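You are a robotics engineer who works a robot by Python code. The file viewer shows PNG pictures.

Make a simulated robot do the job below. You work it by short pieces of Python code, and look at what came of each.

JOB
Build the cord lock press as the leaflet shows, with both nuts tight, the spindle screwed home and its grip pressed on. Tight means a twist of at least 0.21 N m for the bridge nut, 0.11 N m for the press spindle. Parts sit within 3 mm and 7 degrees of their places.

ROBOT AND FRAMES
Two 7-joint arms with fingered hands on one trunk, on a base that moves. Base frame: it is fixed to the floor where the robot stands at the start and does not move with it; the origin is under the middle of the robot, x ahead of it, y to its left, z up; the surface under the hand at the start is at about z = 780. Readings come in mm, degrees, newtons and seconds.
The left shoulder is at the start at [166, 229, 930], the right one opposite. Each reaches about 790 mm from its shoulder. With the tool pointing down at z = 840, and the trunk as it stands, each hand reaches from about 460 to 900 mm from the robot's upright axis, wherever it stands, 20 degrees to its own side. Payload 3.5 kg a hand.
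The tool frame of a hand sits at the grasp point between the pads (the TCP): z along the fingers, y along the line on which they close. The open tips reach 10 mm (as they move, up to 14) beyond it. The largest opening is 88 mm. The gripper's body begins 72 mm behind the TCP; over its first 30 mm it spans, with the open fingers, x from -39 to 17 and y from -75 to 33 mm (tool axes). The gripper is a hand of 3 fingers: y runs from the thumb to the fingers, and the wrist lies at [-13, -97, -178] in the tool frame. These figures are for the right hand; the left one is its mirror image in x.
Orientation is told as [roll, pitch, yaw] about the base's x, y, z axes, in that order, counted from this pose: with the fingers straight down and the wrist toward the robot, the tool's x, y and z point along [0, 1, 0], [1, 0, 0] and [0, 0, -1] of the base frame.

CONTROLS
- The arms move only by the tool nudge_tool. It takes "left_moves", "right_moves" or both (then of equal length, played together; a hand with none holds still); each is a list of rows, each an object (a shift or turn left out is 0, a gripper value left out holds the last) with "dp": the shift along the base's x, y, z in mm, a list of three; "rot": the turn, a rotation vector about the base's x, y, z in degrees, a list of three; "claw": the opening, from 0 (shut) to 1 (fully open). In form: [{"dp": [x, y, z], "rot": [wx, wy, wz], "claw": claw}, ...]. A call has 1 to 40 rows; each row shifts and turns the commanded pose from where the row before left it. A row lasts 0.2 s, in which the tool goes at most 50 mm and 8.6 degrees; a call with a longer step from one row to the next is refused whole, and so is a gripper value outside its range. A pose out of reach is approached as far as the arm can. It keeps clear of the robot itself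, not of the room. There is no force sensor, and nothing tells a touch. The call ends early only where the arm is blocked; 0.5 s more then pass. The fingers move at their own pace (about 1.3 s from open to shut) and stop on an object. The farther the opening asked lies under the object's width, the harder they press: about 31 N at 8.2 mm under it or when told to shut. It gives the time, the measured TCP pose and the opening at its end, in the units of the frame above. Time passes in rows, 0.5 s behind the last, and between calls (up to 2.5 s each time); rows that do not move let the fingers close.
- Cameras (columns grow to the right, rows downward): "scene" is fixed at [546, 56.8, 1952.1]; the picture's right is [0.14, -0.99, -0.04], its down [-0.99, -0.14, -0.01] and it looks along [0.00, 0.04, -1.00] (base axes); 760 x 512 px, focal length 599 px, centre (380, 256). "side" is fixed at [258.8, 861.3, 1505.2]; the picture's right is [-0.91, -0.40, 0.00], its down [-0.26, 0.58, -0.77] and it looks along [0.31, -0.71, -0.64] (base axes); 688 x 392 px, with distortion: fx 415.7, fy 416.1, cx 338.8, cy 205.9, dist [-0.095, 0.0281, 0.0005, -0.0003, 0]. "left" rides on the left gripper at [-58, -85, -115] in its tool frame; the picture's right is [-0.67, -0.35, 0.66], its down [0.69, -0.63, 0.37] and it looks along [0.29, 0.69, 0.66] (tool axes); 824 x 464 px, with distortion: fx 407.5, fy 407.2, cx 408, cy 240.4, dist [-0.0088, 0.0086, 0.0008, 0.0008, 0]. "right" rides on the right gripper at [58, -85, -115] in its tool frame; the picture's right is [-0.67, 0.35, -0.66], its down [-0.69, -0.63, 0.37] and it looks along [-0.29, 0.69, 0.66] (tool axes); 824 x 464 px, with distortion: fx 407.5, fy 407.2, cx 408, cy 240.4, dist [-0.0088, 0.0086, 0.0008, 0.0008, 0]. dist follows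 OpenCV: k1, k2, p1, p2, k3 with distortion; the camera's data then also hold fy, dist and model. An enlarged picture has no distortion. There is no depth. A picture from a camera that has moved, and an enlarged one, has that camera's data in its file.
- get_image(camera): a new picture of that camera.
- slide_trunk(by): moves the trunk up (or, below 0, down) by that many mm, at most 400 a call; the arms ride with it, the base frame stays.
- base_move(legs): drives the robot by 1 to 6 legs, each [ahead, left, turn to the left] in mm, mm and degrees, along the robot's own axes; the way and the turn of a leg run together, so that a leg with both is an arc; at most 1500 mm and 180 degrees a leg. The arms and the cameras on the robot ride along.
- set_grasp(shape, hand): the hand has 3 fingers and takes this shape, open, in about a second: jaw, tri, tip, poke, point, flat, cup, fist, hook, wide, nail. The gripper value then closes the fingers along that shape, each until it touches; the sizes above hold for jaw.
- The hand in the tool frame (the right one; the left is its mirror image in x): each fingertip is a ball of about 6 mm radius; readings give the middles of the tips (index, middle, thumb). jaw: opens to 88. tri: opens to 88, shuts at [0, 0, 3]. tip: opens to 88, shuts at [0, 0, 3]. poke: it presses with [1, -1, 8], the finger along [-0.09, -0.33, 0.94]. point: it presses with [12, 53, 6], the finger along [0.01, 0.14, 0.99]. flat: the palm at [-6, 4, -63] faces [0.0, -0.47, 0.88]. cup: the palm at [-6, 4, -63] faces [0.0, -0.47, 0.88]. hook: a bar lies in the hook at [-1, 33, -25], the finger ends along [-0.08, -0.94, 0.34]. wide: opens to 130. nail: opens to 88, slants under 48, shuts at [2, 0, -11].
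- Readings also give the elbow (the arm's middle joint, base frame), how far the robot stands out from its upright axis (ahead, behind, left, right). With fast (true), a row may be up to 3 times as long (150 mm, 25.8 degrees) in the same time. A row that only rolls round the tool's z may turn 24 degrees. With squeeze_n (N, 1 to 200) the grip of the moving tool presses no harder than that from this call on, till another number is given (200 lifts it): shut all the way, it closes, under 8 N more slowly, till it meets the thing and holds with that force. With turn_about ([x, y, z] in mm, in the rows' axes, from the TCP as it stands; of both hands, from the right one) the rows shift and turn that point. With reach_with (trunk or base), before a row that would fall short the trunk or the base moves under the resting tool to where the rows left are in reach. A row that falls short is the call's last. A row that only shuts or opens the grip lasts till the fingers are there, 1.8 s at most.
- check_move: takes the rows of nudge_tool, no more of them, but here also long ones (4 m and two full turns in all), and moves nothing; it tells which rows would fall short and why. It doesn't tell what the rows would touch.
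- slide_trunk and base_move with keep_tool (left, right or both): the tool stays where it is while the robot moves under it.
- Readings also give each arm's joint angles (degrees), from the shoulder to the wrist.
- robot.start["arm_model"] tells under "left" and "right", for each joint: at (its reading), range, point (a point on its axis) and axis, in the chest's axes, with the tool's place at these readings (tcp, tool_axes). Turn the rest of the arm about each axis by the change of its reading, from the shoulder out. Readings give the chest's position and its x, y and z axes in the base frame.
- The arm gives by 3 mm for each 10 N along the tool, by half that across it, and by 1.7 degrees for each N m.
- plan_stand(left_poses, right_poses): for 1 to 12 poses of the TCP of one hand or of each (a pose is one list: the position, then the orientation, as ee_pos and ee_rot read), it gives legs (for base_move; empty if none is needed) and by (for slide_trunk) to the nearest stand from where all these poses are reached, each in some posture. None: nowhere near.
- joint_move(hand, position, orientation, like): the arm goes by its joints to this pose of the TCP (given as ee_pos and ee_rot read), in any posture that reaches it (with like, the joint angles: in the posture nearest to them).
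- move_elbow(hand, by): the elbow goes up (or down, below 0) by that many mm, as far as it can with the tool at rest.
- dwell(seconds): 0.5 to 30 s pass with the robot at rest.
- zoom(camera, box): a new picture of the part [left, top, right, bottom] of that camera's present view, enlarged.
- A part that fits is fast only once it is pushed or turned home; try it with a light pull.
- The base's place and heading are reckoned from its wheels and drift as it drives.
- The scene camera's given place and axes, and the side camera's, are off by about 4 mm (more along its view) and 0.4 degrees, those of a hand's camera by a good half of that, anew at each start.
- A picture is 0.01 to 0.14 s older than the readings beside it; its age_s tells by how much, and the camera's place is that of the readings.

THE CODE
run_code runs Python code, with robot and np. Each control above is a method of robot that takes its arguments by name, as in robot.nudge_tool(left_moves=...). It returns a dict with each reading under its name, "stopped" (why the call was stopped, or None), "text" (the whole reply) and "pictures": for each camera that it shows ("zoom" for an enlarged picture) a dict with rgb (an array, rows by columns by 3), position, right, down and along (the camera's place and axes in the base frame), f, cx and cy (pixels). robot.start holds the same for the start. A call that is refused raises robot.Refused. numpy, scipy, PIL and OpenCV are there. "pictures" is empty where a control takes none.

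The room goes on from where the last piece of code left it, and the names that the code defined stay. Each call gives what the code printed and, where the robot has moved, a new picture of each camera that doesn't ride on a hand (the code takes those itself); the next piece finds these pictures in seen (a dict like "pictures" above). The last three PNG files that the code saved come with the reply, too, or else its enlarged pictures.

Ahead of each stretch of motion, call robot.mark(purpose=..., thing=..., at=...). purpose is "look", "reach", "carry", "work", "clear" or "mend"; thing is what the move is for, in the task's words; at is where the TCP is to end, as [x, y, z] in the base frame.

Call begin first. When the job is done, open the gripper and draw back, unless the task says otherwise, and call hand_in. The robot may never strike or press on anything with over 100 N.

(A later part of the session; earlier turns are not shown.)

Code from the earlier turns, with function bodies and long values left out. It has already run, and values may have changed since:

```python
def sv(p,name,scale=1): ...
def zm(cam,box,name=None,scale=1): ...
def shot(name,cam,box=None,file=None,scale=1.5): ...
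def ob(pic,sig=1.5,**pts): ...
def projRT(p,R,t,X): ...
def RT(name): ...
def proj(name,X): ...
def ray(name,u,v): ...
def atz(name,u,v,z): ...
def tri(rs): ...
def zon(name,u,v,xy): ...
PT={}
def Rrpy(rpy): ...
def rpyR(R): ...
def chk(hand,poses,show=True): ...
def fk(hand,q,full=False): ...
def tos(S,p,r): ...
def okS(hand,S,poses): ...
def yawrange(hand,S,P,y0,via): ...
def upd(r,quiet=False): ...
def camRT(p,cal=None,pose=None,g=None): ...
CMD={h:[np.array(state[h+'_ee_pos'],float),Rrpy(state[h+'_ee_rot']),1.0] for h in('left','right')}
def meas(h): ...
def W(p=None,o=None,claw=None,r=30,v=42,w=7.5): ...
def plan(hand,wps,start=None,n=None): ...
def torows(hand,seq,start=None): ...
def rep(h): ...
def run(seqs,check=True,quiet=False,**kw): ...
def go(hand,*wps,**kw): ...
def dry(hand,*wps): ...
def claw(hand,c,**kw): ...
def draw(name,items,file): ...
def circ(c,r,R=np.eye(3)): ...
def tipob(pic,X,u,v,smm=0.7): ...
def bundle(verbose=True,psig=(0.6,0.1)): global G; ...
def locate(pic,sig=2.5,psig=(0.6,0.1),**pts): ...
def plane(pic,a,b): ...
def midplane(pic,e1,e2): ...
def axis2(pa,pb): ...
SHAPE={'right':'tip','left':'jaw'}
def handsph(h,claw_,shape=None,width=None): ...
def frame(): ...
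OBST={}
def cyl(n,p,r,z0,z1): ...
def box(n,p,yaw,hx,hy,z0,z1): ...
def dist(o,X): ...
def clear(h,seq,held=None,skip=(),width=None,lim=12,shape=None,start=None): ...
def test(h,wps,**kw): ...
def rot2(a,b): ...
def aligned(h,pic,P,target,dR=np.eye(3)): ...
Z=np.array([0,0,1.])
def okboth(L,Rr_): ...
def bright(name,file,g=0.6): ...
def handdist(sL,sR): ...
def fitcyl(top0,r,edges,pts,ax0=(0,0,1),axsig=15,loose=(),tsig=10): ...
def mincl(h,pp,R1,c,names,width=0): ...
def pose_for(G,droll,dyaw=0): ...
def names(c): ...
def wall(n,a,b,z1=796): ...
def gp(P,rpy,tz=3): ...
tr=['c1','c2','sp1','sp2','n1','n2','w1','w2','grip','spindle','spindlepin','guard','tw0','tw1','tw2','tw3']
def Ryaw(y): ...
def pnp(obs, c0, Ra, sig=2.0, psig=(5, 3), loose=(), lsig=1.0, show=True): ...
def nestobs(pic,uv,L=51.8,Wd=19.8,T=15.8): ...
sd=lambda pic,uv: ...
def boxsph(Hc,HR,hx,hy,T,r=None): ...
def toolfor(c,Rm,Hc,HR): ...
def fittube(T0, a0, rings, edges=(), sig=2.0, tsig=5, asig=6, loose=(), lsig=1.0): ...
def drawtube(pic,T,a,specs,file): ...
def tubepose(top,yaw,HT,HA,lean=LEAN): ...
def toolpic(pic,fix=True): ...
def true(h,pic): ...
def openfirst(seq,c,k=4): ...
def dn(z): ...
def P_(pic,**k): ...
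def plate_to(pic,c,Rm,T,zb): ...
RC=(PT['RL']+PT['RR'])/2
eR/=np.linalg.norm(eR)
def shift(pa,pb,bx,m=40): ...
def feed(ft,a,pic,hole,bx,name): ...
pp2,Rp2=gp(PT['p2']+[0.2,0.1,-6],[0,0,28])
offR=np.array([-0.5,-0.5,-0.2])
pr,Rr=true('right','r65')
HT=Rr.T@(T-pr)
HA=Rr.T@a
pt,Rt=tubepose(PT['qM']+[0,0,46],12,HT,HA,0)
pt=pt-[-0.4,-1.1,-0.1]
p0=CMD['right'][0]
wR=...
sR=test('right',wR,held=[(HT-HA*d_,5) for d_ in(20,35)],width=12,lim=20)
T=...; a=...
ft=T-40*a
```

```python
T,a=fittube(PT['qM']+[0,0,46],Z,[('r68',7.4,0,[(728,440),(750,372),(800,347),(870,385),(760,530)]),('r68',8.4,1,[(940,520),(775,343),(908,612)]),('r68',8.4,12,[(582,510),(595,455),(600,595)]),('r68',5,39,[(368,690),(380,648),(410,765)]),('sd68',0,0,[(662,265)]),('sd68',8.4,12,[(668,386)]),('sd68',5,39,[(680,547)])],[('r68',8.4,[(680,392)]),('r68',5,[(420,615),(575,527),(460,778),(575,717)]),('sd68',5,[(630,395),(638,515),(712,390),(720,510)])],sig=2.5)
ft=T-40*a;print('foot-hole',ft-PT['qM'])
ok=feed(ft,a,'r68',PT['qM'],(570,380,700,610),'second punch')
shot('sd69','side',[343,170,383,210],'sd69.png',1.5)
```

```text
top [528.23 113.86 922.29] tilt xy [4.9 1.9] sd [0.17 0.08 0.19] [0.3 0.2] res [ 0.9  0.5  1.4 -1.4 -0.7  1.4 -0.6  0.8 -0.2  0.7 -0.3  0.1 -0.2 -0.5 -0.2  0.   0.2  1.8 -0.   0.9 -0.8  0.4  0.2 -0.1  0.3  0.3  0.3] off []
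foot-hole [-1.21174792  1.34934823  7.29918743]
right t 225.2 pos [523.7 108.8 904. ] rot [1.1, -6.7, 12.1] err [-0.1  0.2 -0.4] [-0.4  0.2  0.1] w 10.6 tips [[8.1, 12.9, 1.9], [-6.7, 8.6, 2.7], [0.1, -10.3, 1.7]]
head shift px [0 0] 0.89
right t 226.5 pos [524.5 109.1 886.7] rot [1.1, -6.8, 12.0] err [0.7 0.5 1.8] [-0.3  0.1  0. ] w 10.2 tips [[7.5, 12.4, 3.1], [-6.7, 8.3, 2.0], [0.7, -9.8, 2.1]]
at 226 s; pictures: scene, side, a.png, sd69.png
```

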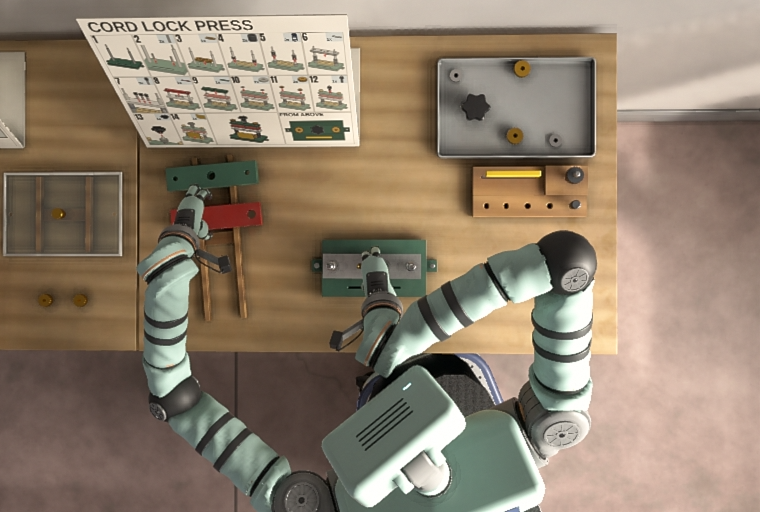

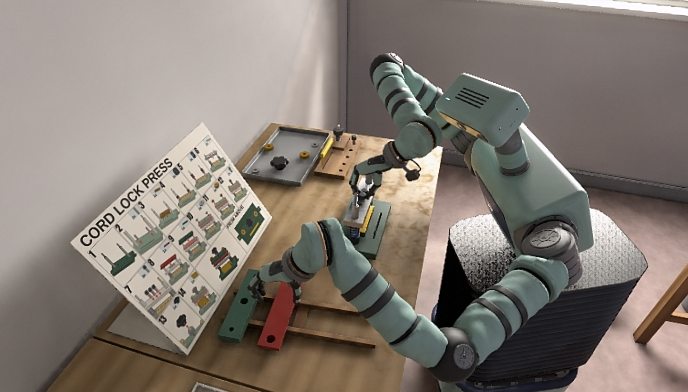

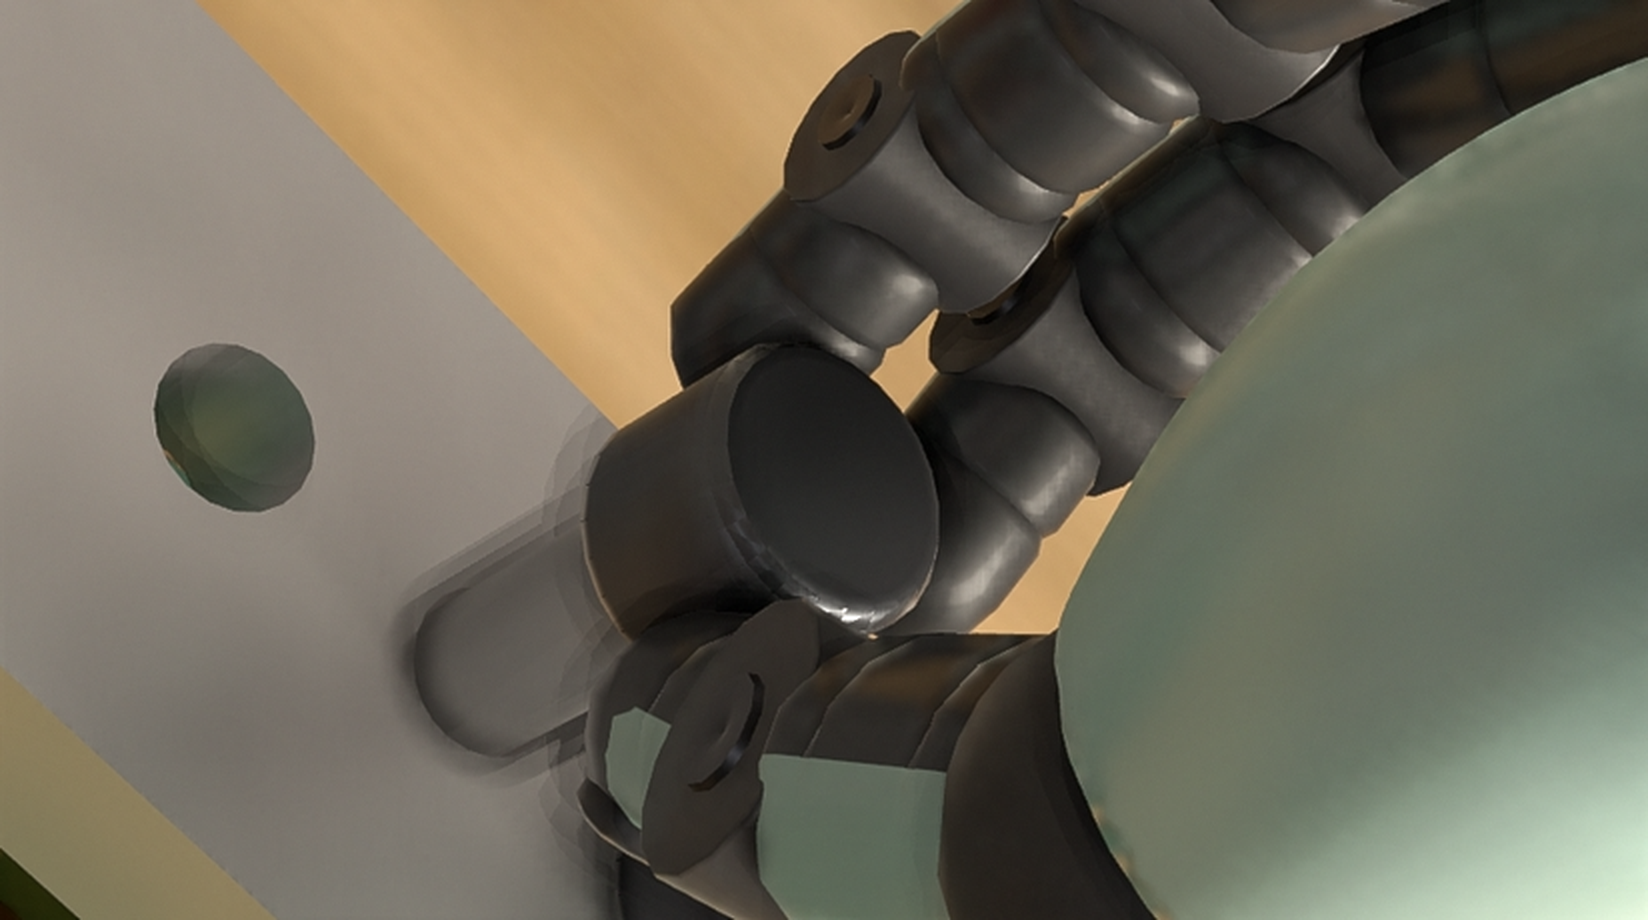

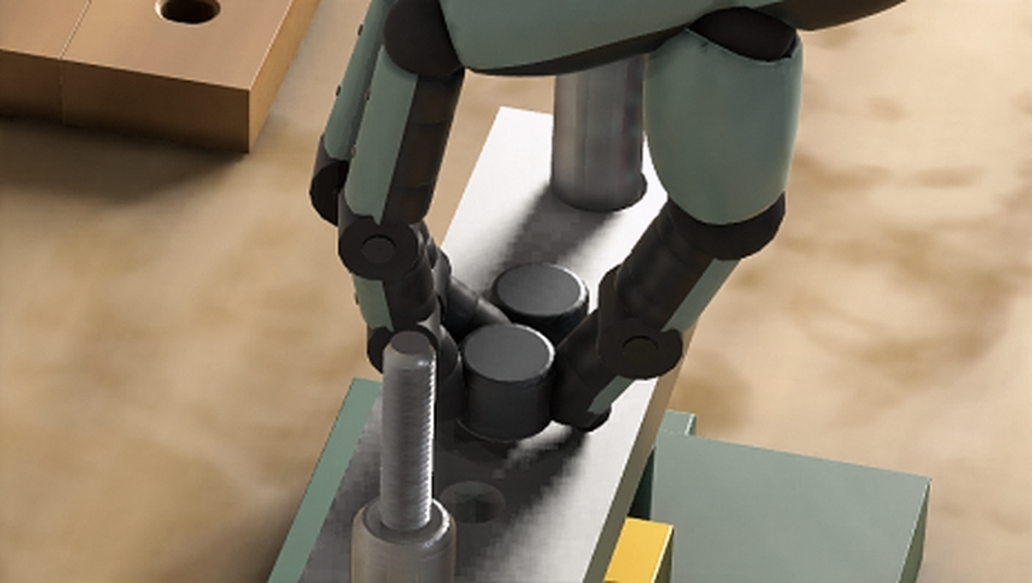

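```python
cyl('qM',PT['qM'],8.4,875,887.3)
offR=np.array([-0.3,-0.4,-0.2])
pp3,Rp3=gp(PT['p3']+[0.2,0.1,-6],[0,0,-32])
p0=CMD['right'][0]
wR=[W(p0+[0,0,1.5],claw=0.31,v=1.0,r=0),W(p0+[0,0,24],v=12,r=10),W([578,110,935],[0,0,10],r=30,v=30),W([640,-40,925],[0,0,-5],r=50),W(pp3-offR+[-12,16,70],Rp3,r=25),W(pp3-offR+[0,0,30],v=22,r=5),W(pp3-offR,v=9)]
sR=openfirst(plan('right',wR),0.31,5);clear('right',sR,lim=14)
robot.mark(purpose='reach',thing='third punch',at=pp3.tolist())
run({'right':sR})
shot('r70','right',[300,230,480,370],'r70.png',2)
shot('sd70','side',[343,170,383,210],'sd70.png',1.3)
```

```text
rows 21 near: {'silverP': (-2.4, 'thumb', 0), 'qR': (7.4, 'middle', 0), 'qM': (3.0, 'index', 1), 'spindle': (9.7, 'index', 20), 'p3': (5.0, 'thumb', 19), 'block': (8.0, 'index', 20)}
right t 232.6 pos [ 694.7 -246.4  819.1] rot [0.1, -0.1, -32.1] err [ 0.9 -0.1 -1.2] [ 0.  -0.1 -0.1] w 25.8 tips [[8.2, 19.4, 3.3], [-6.8, 19.0, 2.8], [0.5, -19.9, 2.2]]
at 233 s; pictures: scene, side, r70.png, sd70.png
```

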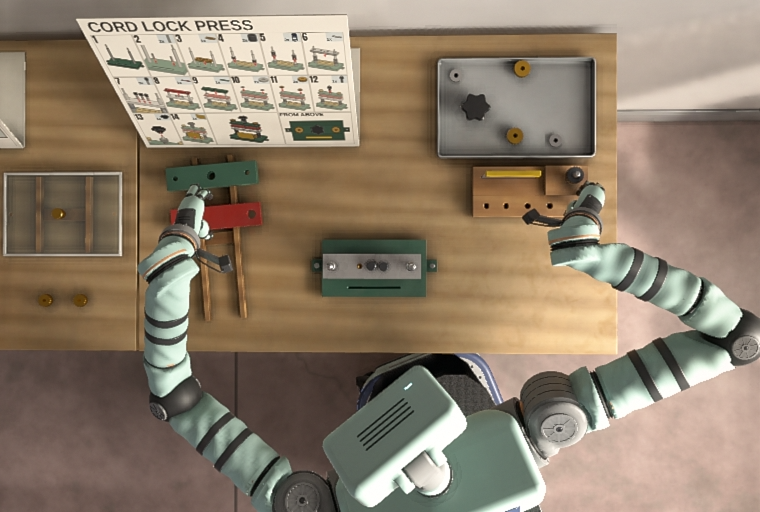

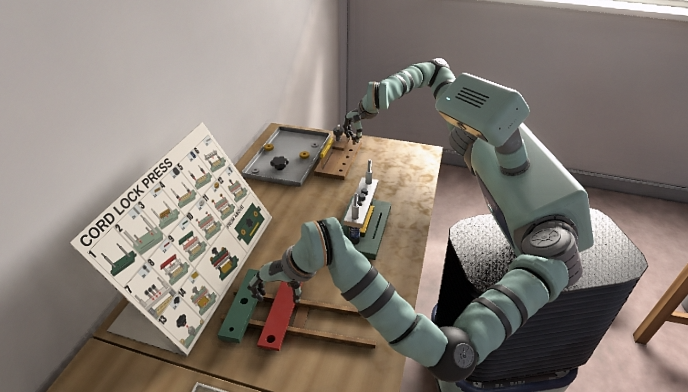

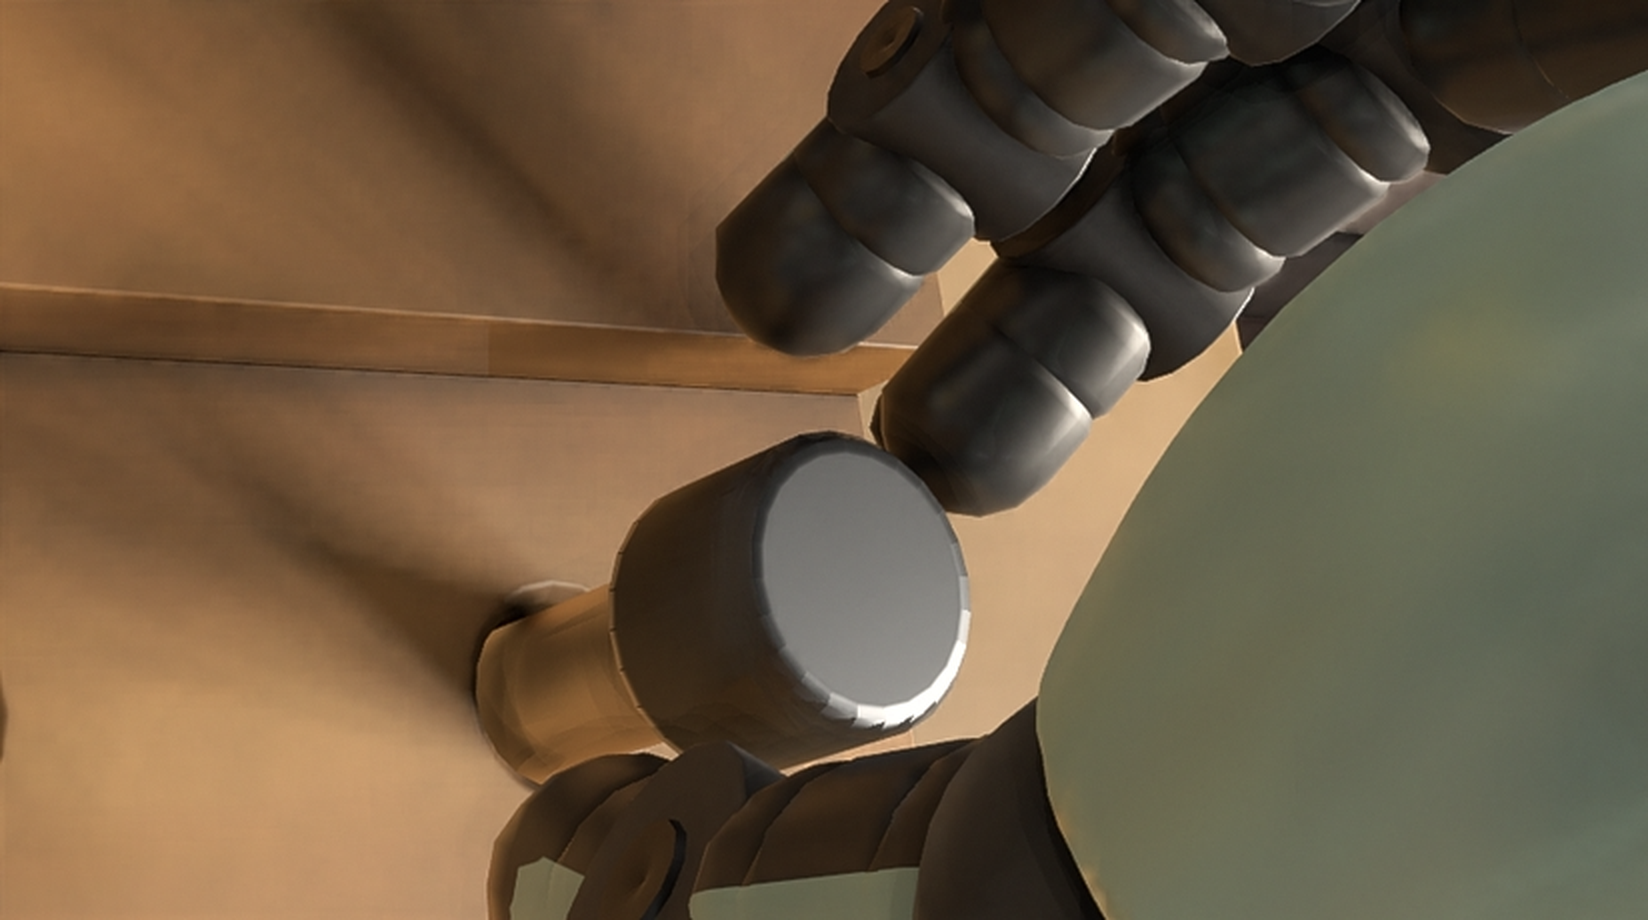

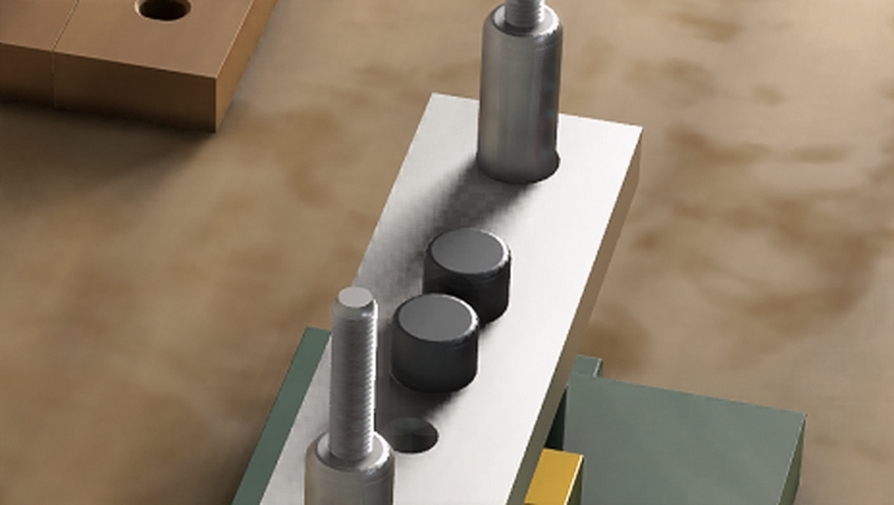

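```python
del OBST['p3']
pt,Rt=tubepose(PT['qL']+[0,0,46],10,HT,HA,0);pt=pt-[-0.1,-1.3,0.1];print(pt,rpyR(Rt))
p0=CMD['right'][0]
wR=[W(p0+[0,0,24],v=8,r=4),W(p0+[-12,10,78],v=24,r=25),W([635,0,940],r=50,v=38),W([575,133,942],Rt,r=30,v=34),W(pt+[6,1,6],r=6,v=22),W(pt,v=8)]
sR=test('right',wR,held=[(HT-HA*d_,5) for d_ in(20,35)],width=12,lim=20)
robot.mark(purpose='reach',thing='third punch',at=pp3.tolist())
claw('right',0.0,squeeze_n=7)
robot.mark(purpose='carry',thing='third punch',at=pt.tolist())
run({'right':plan('right',wR)})
shot('r71','right',[300,230,480,370],'r71.png',2)
shot('r71f','right',None,'r71f.png',2)
shot('sd71','side',[341,176,381,216],'sd71.png',2)
```

```text
[522.33035329 133.13121547 917.14095534] [ 0.51343555 -1.82135182  9.99183856]
rows 22 near: {'table': (6.0, 'held', 0), 'holder': (-9.6, 'held', 0), 'spindle': (9.8, 'index', 0), 'spindlepin': (19.3, 'index', 0), 'block': (8.7, 'index', 0), 'silverP': (5.5, 'held', 21), 'qM': (9.9, 'held', 21)}
every row is in reach
right t 233.7 pos [ 694.9 -246.5  819.1] rot [-0.1, -0.1, -32.0] err [ 1.1 -0.2 -1.2] [-0.1 -0.  -0. ] w 8.8 tips [[6.8, 11.1, 3.2], [-6.6, 10.8, 3.8], [-0.1, -12.1, 3.0]]
right t 239.1 pos [523.4 132.7 917.6] rot [0.4, -1.6, 9.9] err [ 1.1 -0.4  0.5] [-0.1  0.2 -0.1] w 10.3 tips [[7.3, 11.0, 2.2], [-8.3, 12.1, 3.2], [-0.3, -12.0, 2.0]]
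at 239 s; pictures: scene, side, r71.png, r71f.png, sd71.png
```

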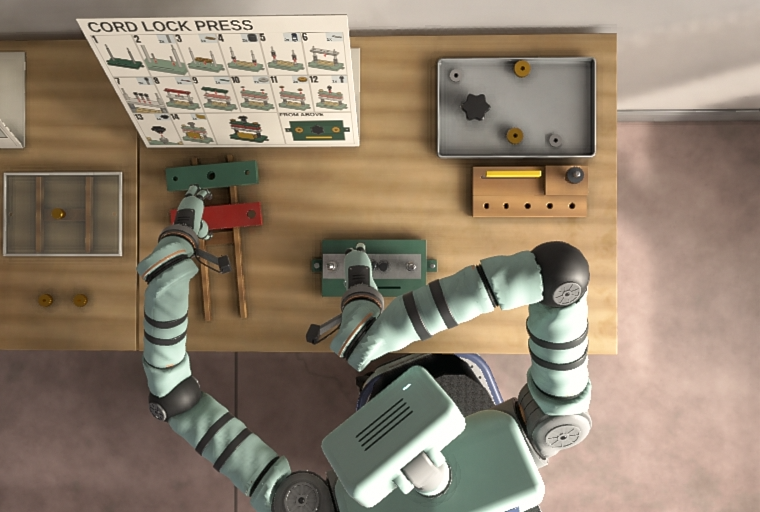

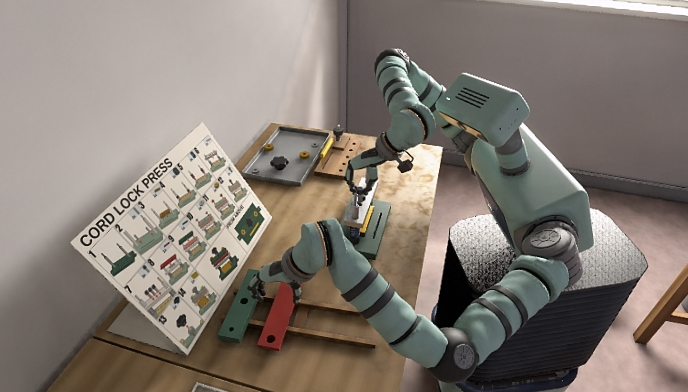

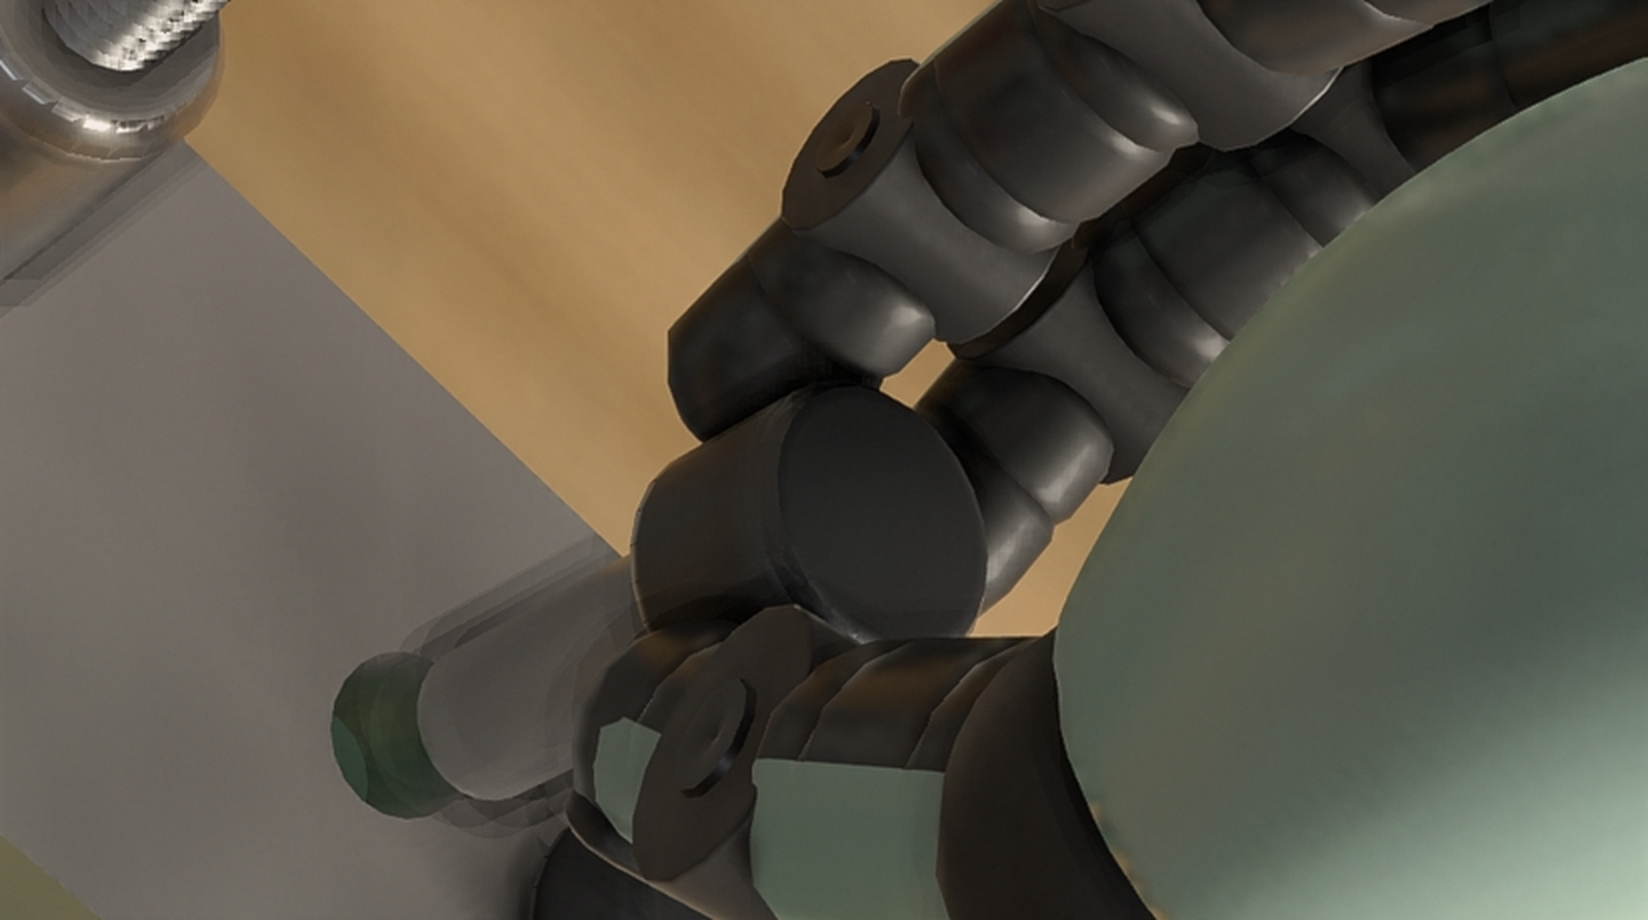

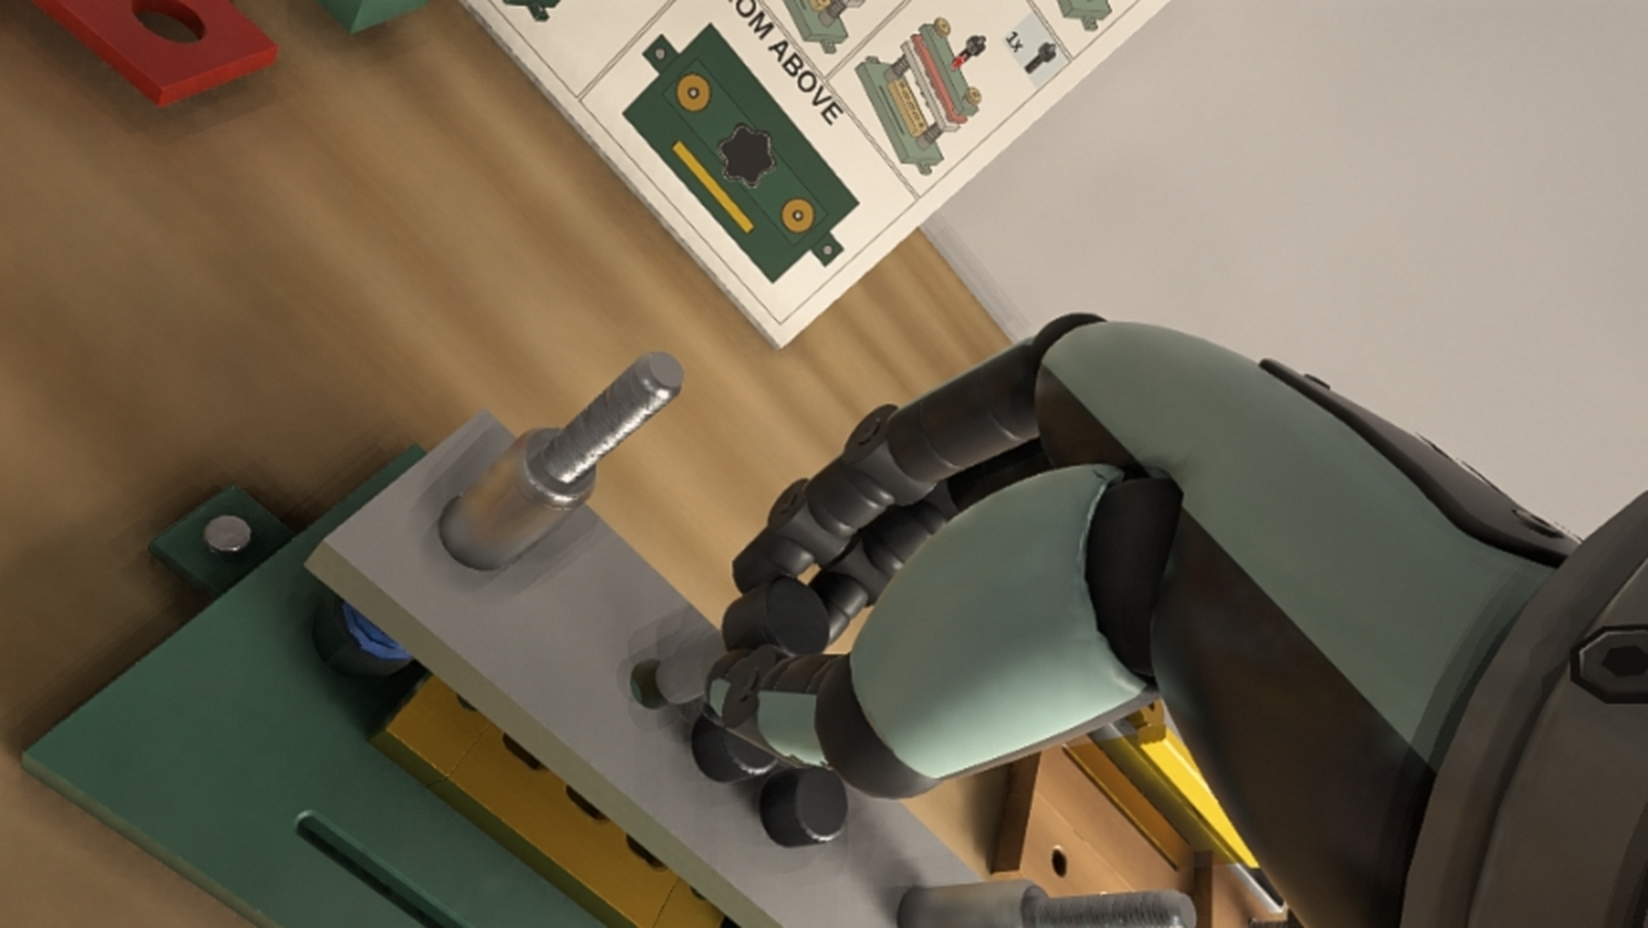

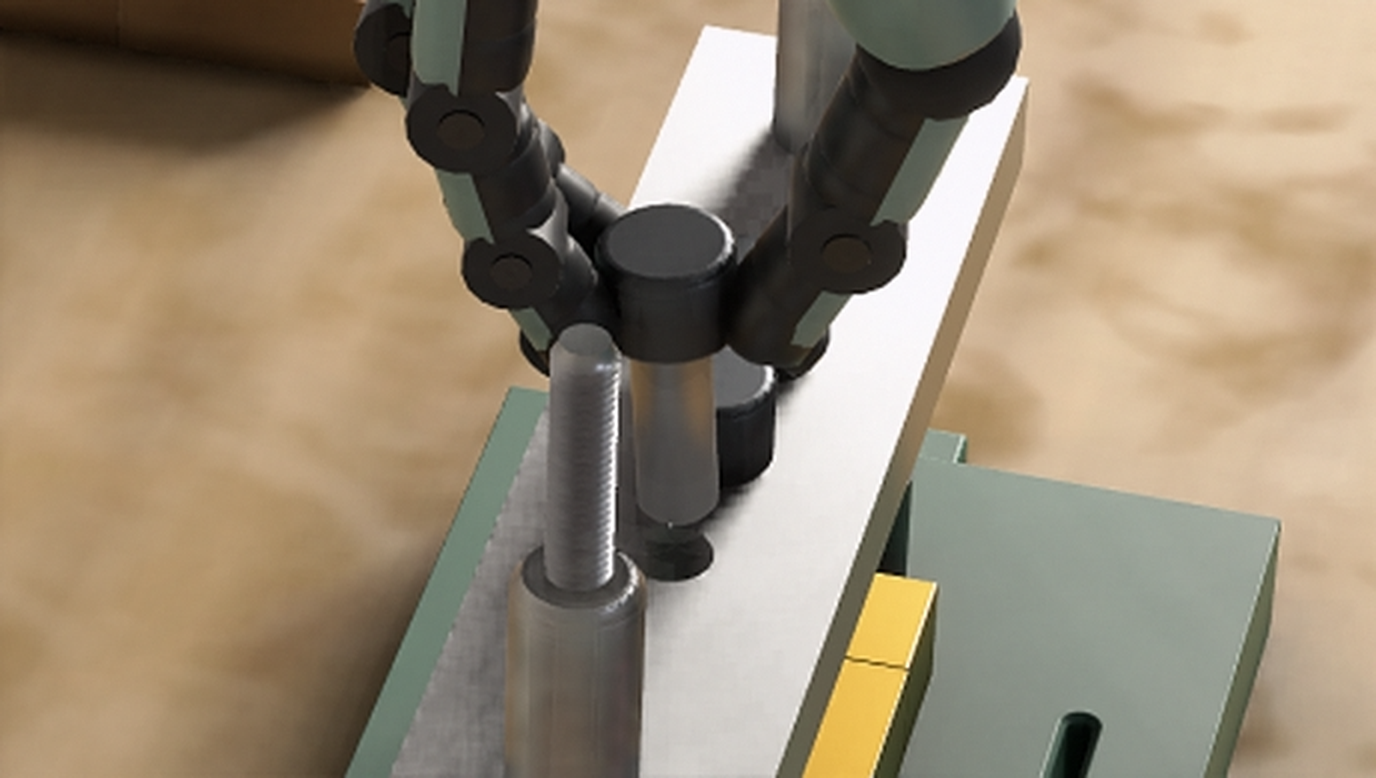

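```python
print(proj('sd71',[PT['qL'],PT['qFR'],PT['qNR']]),zon('sd71',670,554,PT['qL']))
dz=zon('sd71',670,554,PT['qL'])[0]-PT['qL'][2]
for k in('qL','qM','qR','qFL','qNL','qFR','qNR'):PT[k]=PT[k]+[0,0,dz]
ob('r71',1.5,qL=(411,735))
locate('r71f',2.0,(1.2,0.15),sL=(659,371),qNL=(325,538),qFL=(486,409),bNL=(23,753))
print(true('right','r71')[0]-CMD['right'][0])
T,a=fittube(PT['qL']+[0,0,46],Z,[('r71',7.4,0,[(779,490),(800,418),(850,389),(920,420),(810,580)]),('r71',8.4,1,[(988,570),(830,383)]),('r71',8.4,12,[(633,555),(650,485),(645,625)]),('r71',5,39,[(418,710),(432,665),(458,788)]),('sd71',0,0,[(667,241)]),('sd71',8.4,12,[(671,363)]),('sd71',5,39,[(679,527)])],[('r71',8.4,[(720,434)]),('r71',5,[(470,640),(625,557),(510,798),(570,771)]),('sd71',5,[(631,375),(637,495),(713,370),(719,490)])],sig=2.5)
ft=T-40*a;print('foot-hole',ft-PT['qL'])
assert np.linalg.norm((ft-PT['qL'])[:2])<3 and 4<(ft-PT['qL'])[2]<11
ok=feed(ft,a,'r71',PT['qL'],(620,430,750,620),'third punch')
shot('sd72','side',[341,176,381,216],'sd72.png',1.5)
shot('l72','left',None,'l72.png',2)
```

```text
[[ 669.31592129  552.03824228]
 [ 708.34000058   24.74867675]
 [1031.41466864   76.1310326 ]] (np.float64(874.825403972771), np.float64(0.09384663049425734))
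locate [-1.08 -0.83 -0.76] res [-1.2  0.   3.  -1.4  0.4  1.   0.2  0.1  0.5  0.4]
[-0.00709756 -1.26357674 -0.29661095]
top [525.12 132.78 922.11] tilt xy [3.6 1.3] sd [0.18 0.09 0.2 ] [0.3 0.2] res [ 0.8 -0.2  0.9 -0.1  0.2  1.  -0.7 -0.7  0.4  0.  -0.1  0.4 -0.3 -0.1  0.2 -0.4  1.9  0.6  0.1 -0.5 -0.   0.6 -0.  -0.1 -0.3  0.3] off []
foot-hole [-0.46757184 -1.07344119  7.37119186]
right t 241.2 pos [521.6 132.2 903.8] rot [1.1, -5.5, 9.9] err [ 1.  -1.2 -0.4] [-0.1  0.  -0.1] w 9.9 tips [[7.5, 9.7, 3.2], [-7.9, 9.9, 3.2], [-2.0, -12.7, 3.2]]
head shift px [-2 14] 0.81
right t 242.5 pos [519.9 133.4 887.8] rot [1.1, -5.6, 9.9] err [-0.7 -0.   3.1] [-0.  -0.1 -0.1] w 9.9 tips [[7.5, 9.7, 3.2], [-8.6, 10.6, 3.1], [-0.8, -11.9, 2.4]]
at 242 s; pictures: scene, side, a.png, sd72.png, l72.png
```

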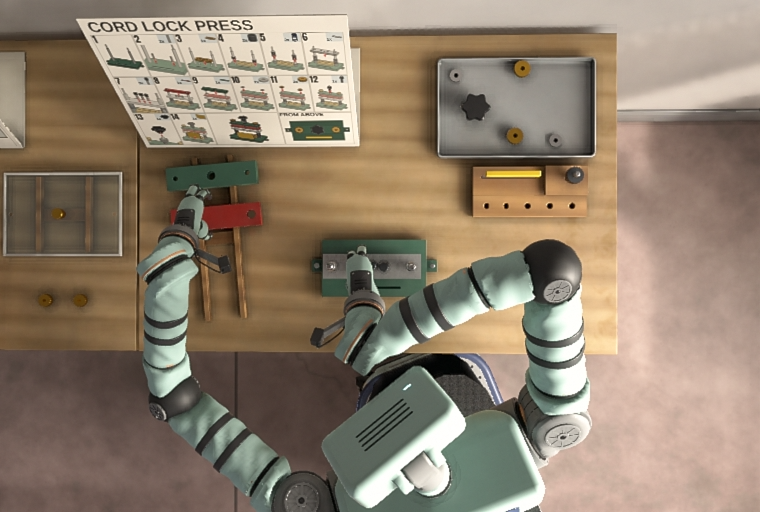

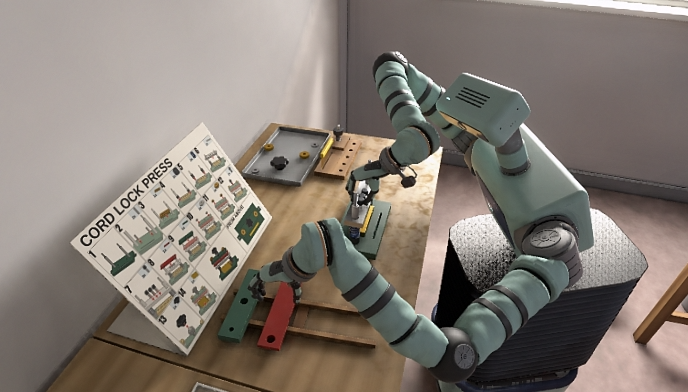

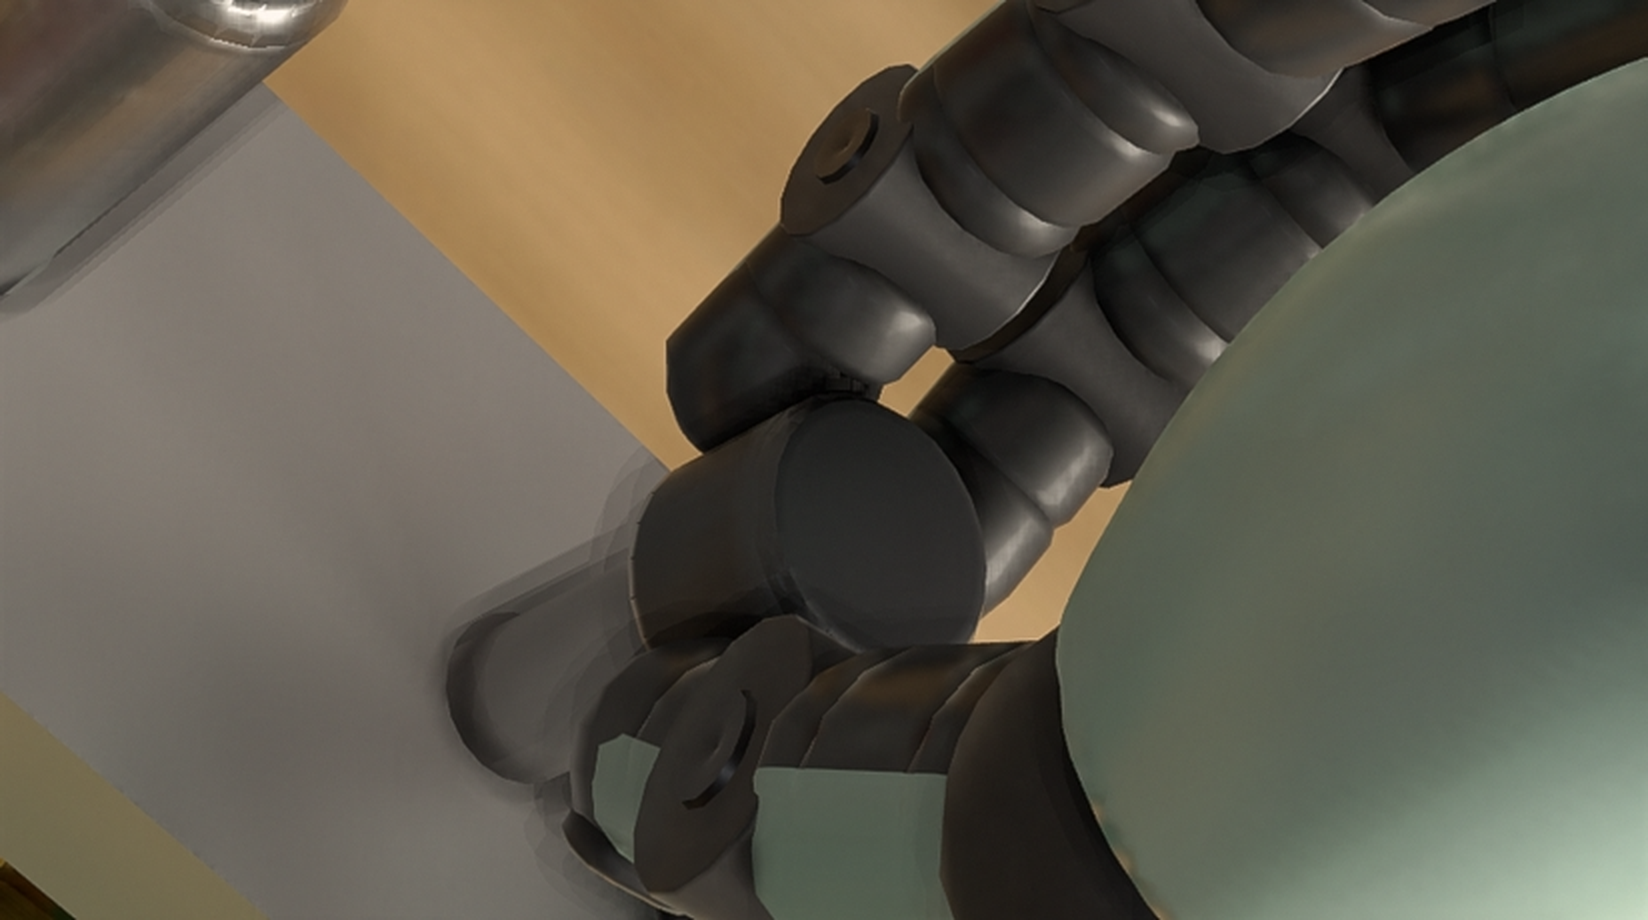

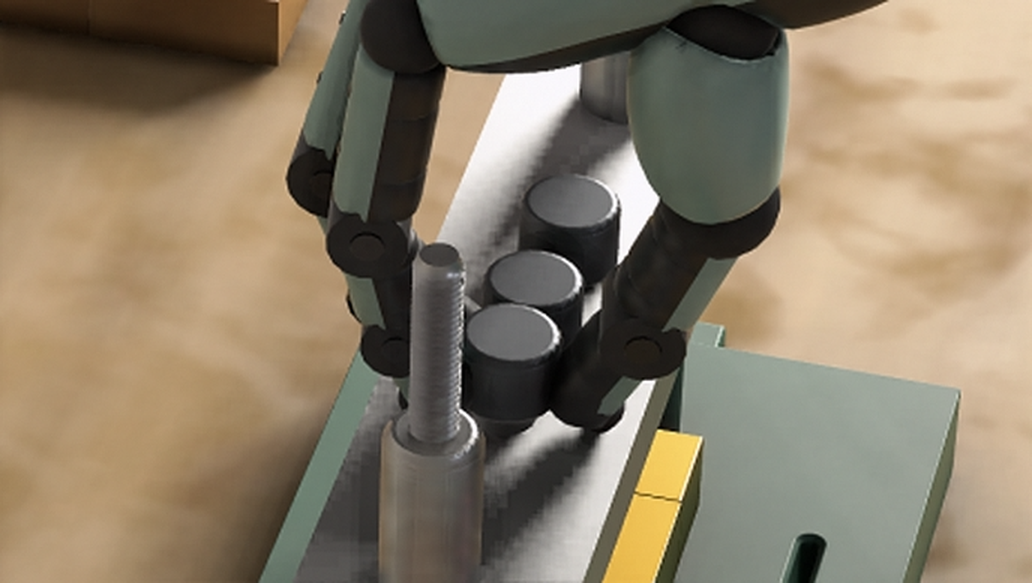

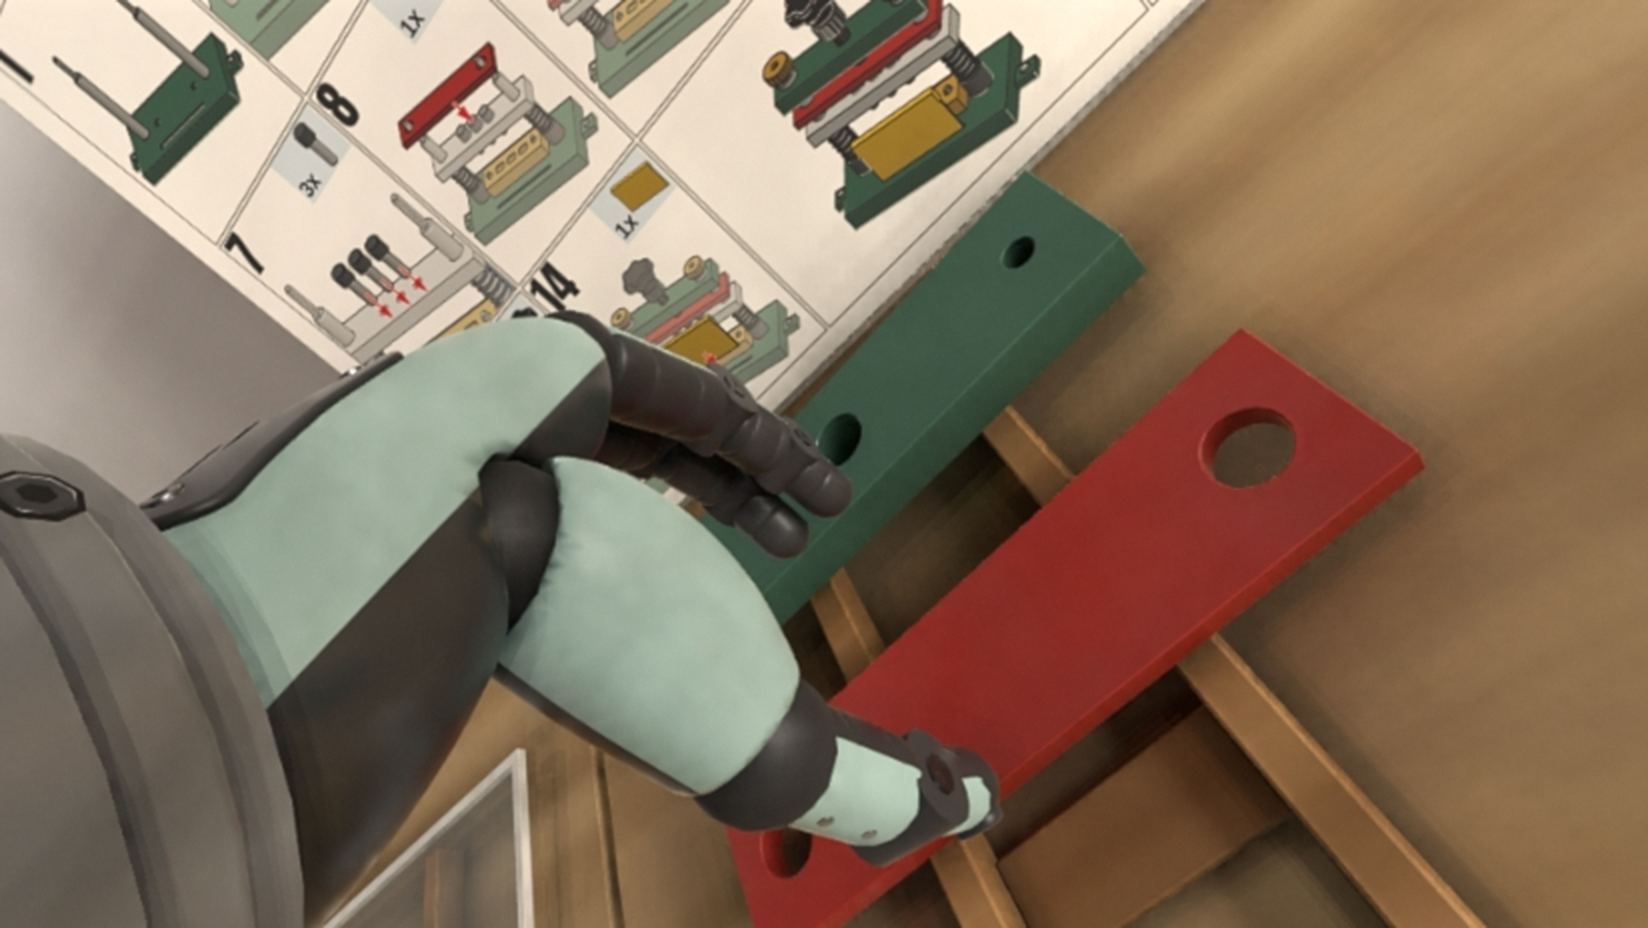

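```python
locate('l72',2.0,(1.2,0.15),RR=(1248,447),GR=(1018,252),GM=(839,438),RL=(787,848))
pl,Rl=true('left','l72');offL=pl-CMD['left'][0];print(offL)
print('cross piece',tri([ray('l72',1215,705),ray('sc37r',835,460)]),tri([ray('l72',1000,862),ray('sc37r',677,478)]))
nR=np.array([eR[1],-eR[0],0])
for u in[(1241,328),(1416,450),(1198,452),(1297,440)]:
    q=atz('l72',*u,RC[2])-RC;print(round(q@nR,1),round(q@eR,1))
print(zon('l72',1425,466,atz('l72',1416,450,RC[2])))
GC=PT['GM'];eG=PT['GL']-PT['GR'];eG/=np.linalg.norm(eG);nG=np.array([eG[1],-eG[0],0]);GY=np.degrees(np.arctan2(-eG[0],eG[1]))
for u in[(1027,170),(1121,235),(1002,258),(1034,245)]:
    q=atz('l72',*u,GC[2])-GC;print('G',round(q@nG,1),round(q@eG,1))
print(zon('l72',1146,269,atz('l72',1121,235,GC[2])))
SHAPE['right']='nail'
for nm in('w1','w2'):
  for yaw in(-30,-15,0,15,30,45,60):
    pp=np.array([*PT[nm][:2],792.]);m=mincl('right',pp,Rrpy([0,0,yaw]),0.40,[k for k in tr if k!=nm and k in OBST]);print(nm,yaw,round(m[0],1),m[1:])
SHAPE['right']='tri'
```

```text
locate [ 1.38  0.26 -0.53] res [ 0.6  0.7  0.3  0.1 -0.7  1.4 -0.3 -2.1]
[ 1.13890952  1.07746558 -1.07880993]
cross piece [554.42618715 394.33643841 786.6066542 ] [541.25534758 448.16316588 788.96305813]
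22.2 -87.3
-20.7 -87.3
6.8 -63.1
-5.1 -76.7
(np.float64(791.4938287129834), np.float64(0.19517656304050635))
G 20.6 -87.6
G -21.7 -87.5
G 3.1 -66.2
G -2.3 -73.7
(np.float64(792.3445522006738), np.float64(0.07232715962416376))
w1 -30 -0.5 ('tw2', 'thumb')
w1 -15 -4.1 ('tw2', 'thumb')
w1 0 -5.4 ('tw2', 'thumb')
w1 15 -5.4 ('tw2', 'thumb')
w1 30 -4.2 ('tw2', 'thumb')
w1 45 -0.7 ('tw2', 'thumb')
w1 60 4.6 ('tw2', 'thumb')
w2 -30 -2.4 ('tw0', 'index')
w2 -15 -5.1 ('tw0', 'index')
w2 0 -7.1 ('tw0', 'index')
w2 15 -7.1 ('tw0', 'index')
w2 30 -5.3 ('tw0', 'index')
w2 45 -2.6 ('tw0', 'index')
w2 60 2.1 ('tw3', 'index')
at 242 s; pictures: none, as the robot has not moved
```

```python
shot('l72a','left',[470,300,710,464],'l72a.png',2)
shot('sd72a','side',[270,285,340,340],'sd72a.png',2)
shot('sc72a','scene',[185,215,255,260],'sc72a.png',2)
bright('l72a','l72a.png',0.7);bright('sd72a','sd72a.png',0.7);bright('sc72a','sc72a.png',0.7)
```

```text
at 242 s; pictures: l72a.png, sd72a.png, sc72a.png
```

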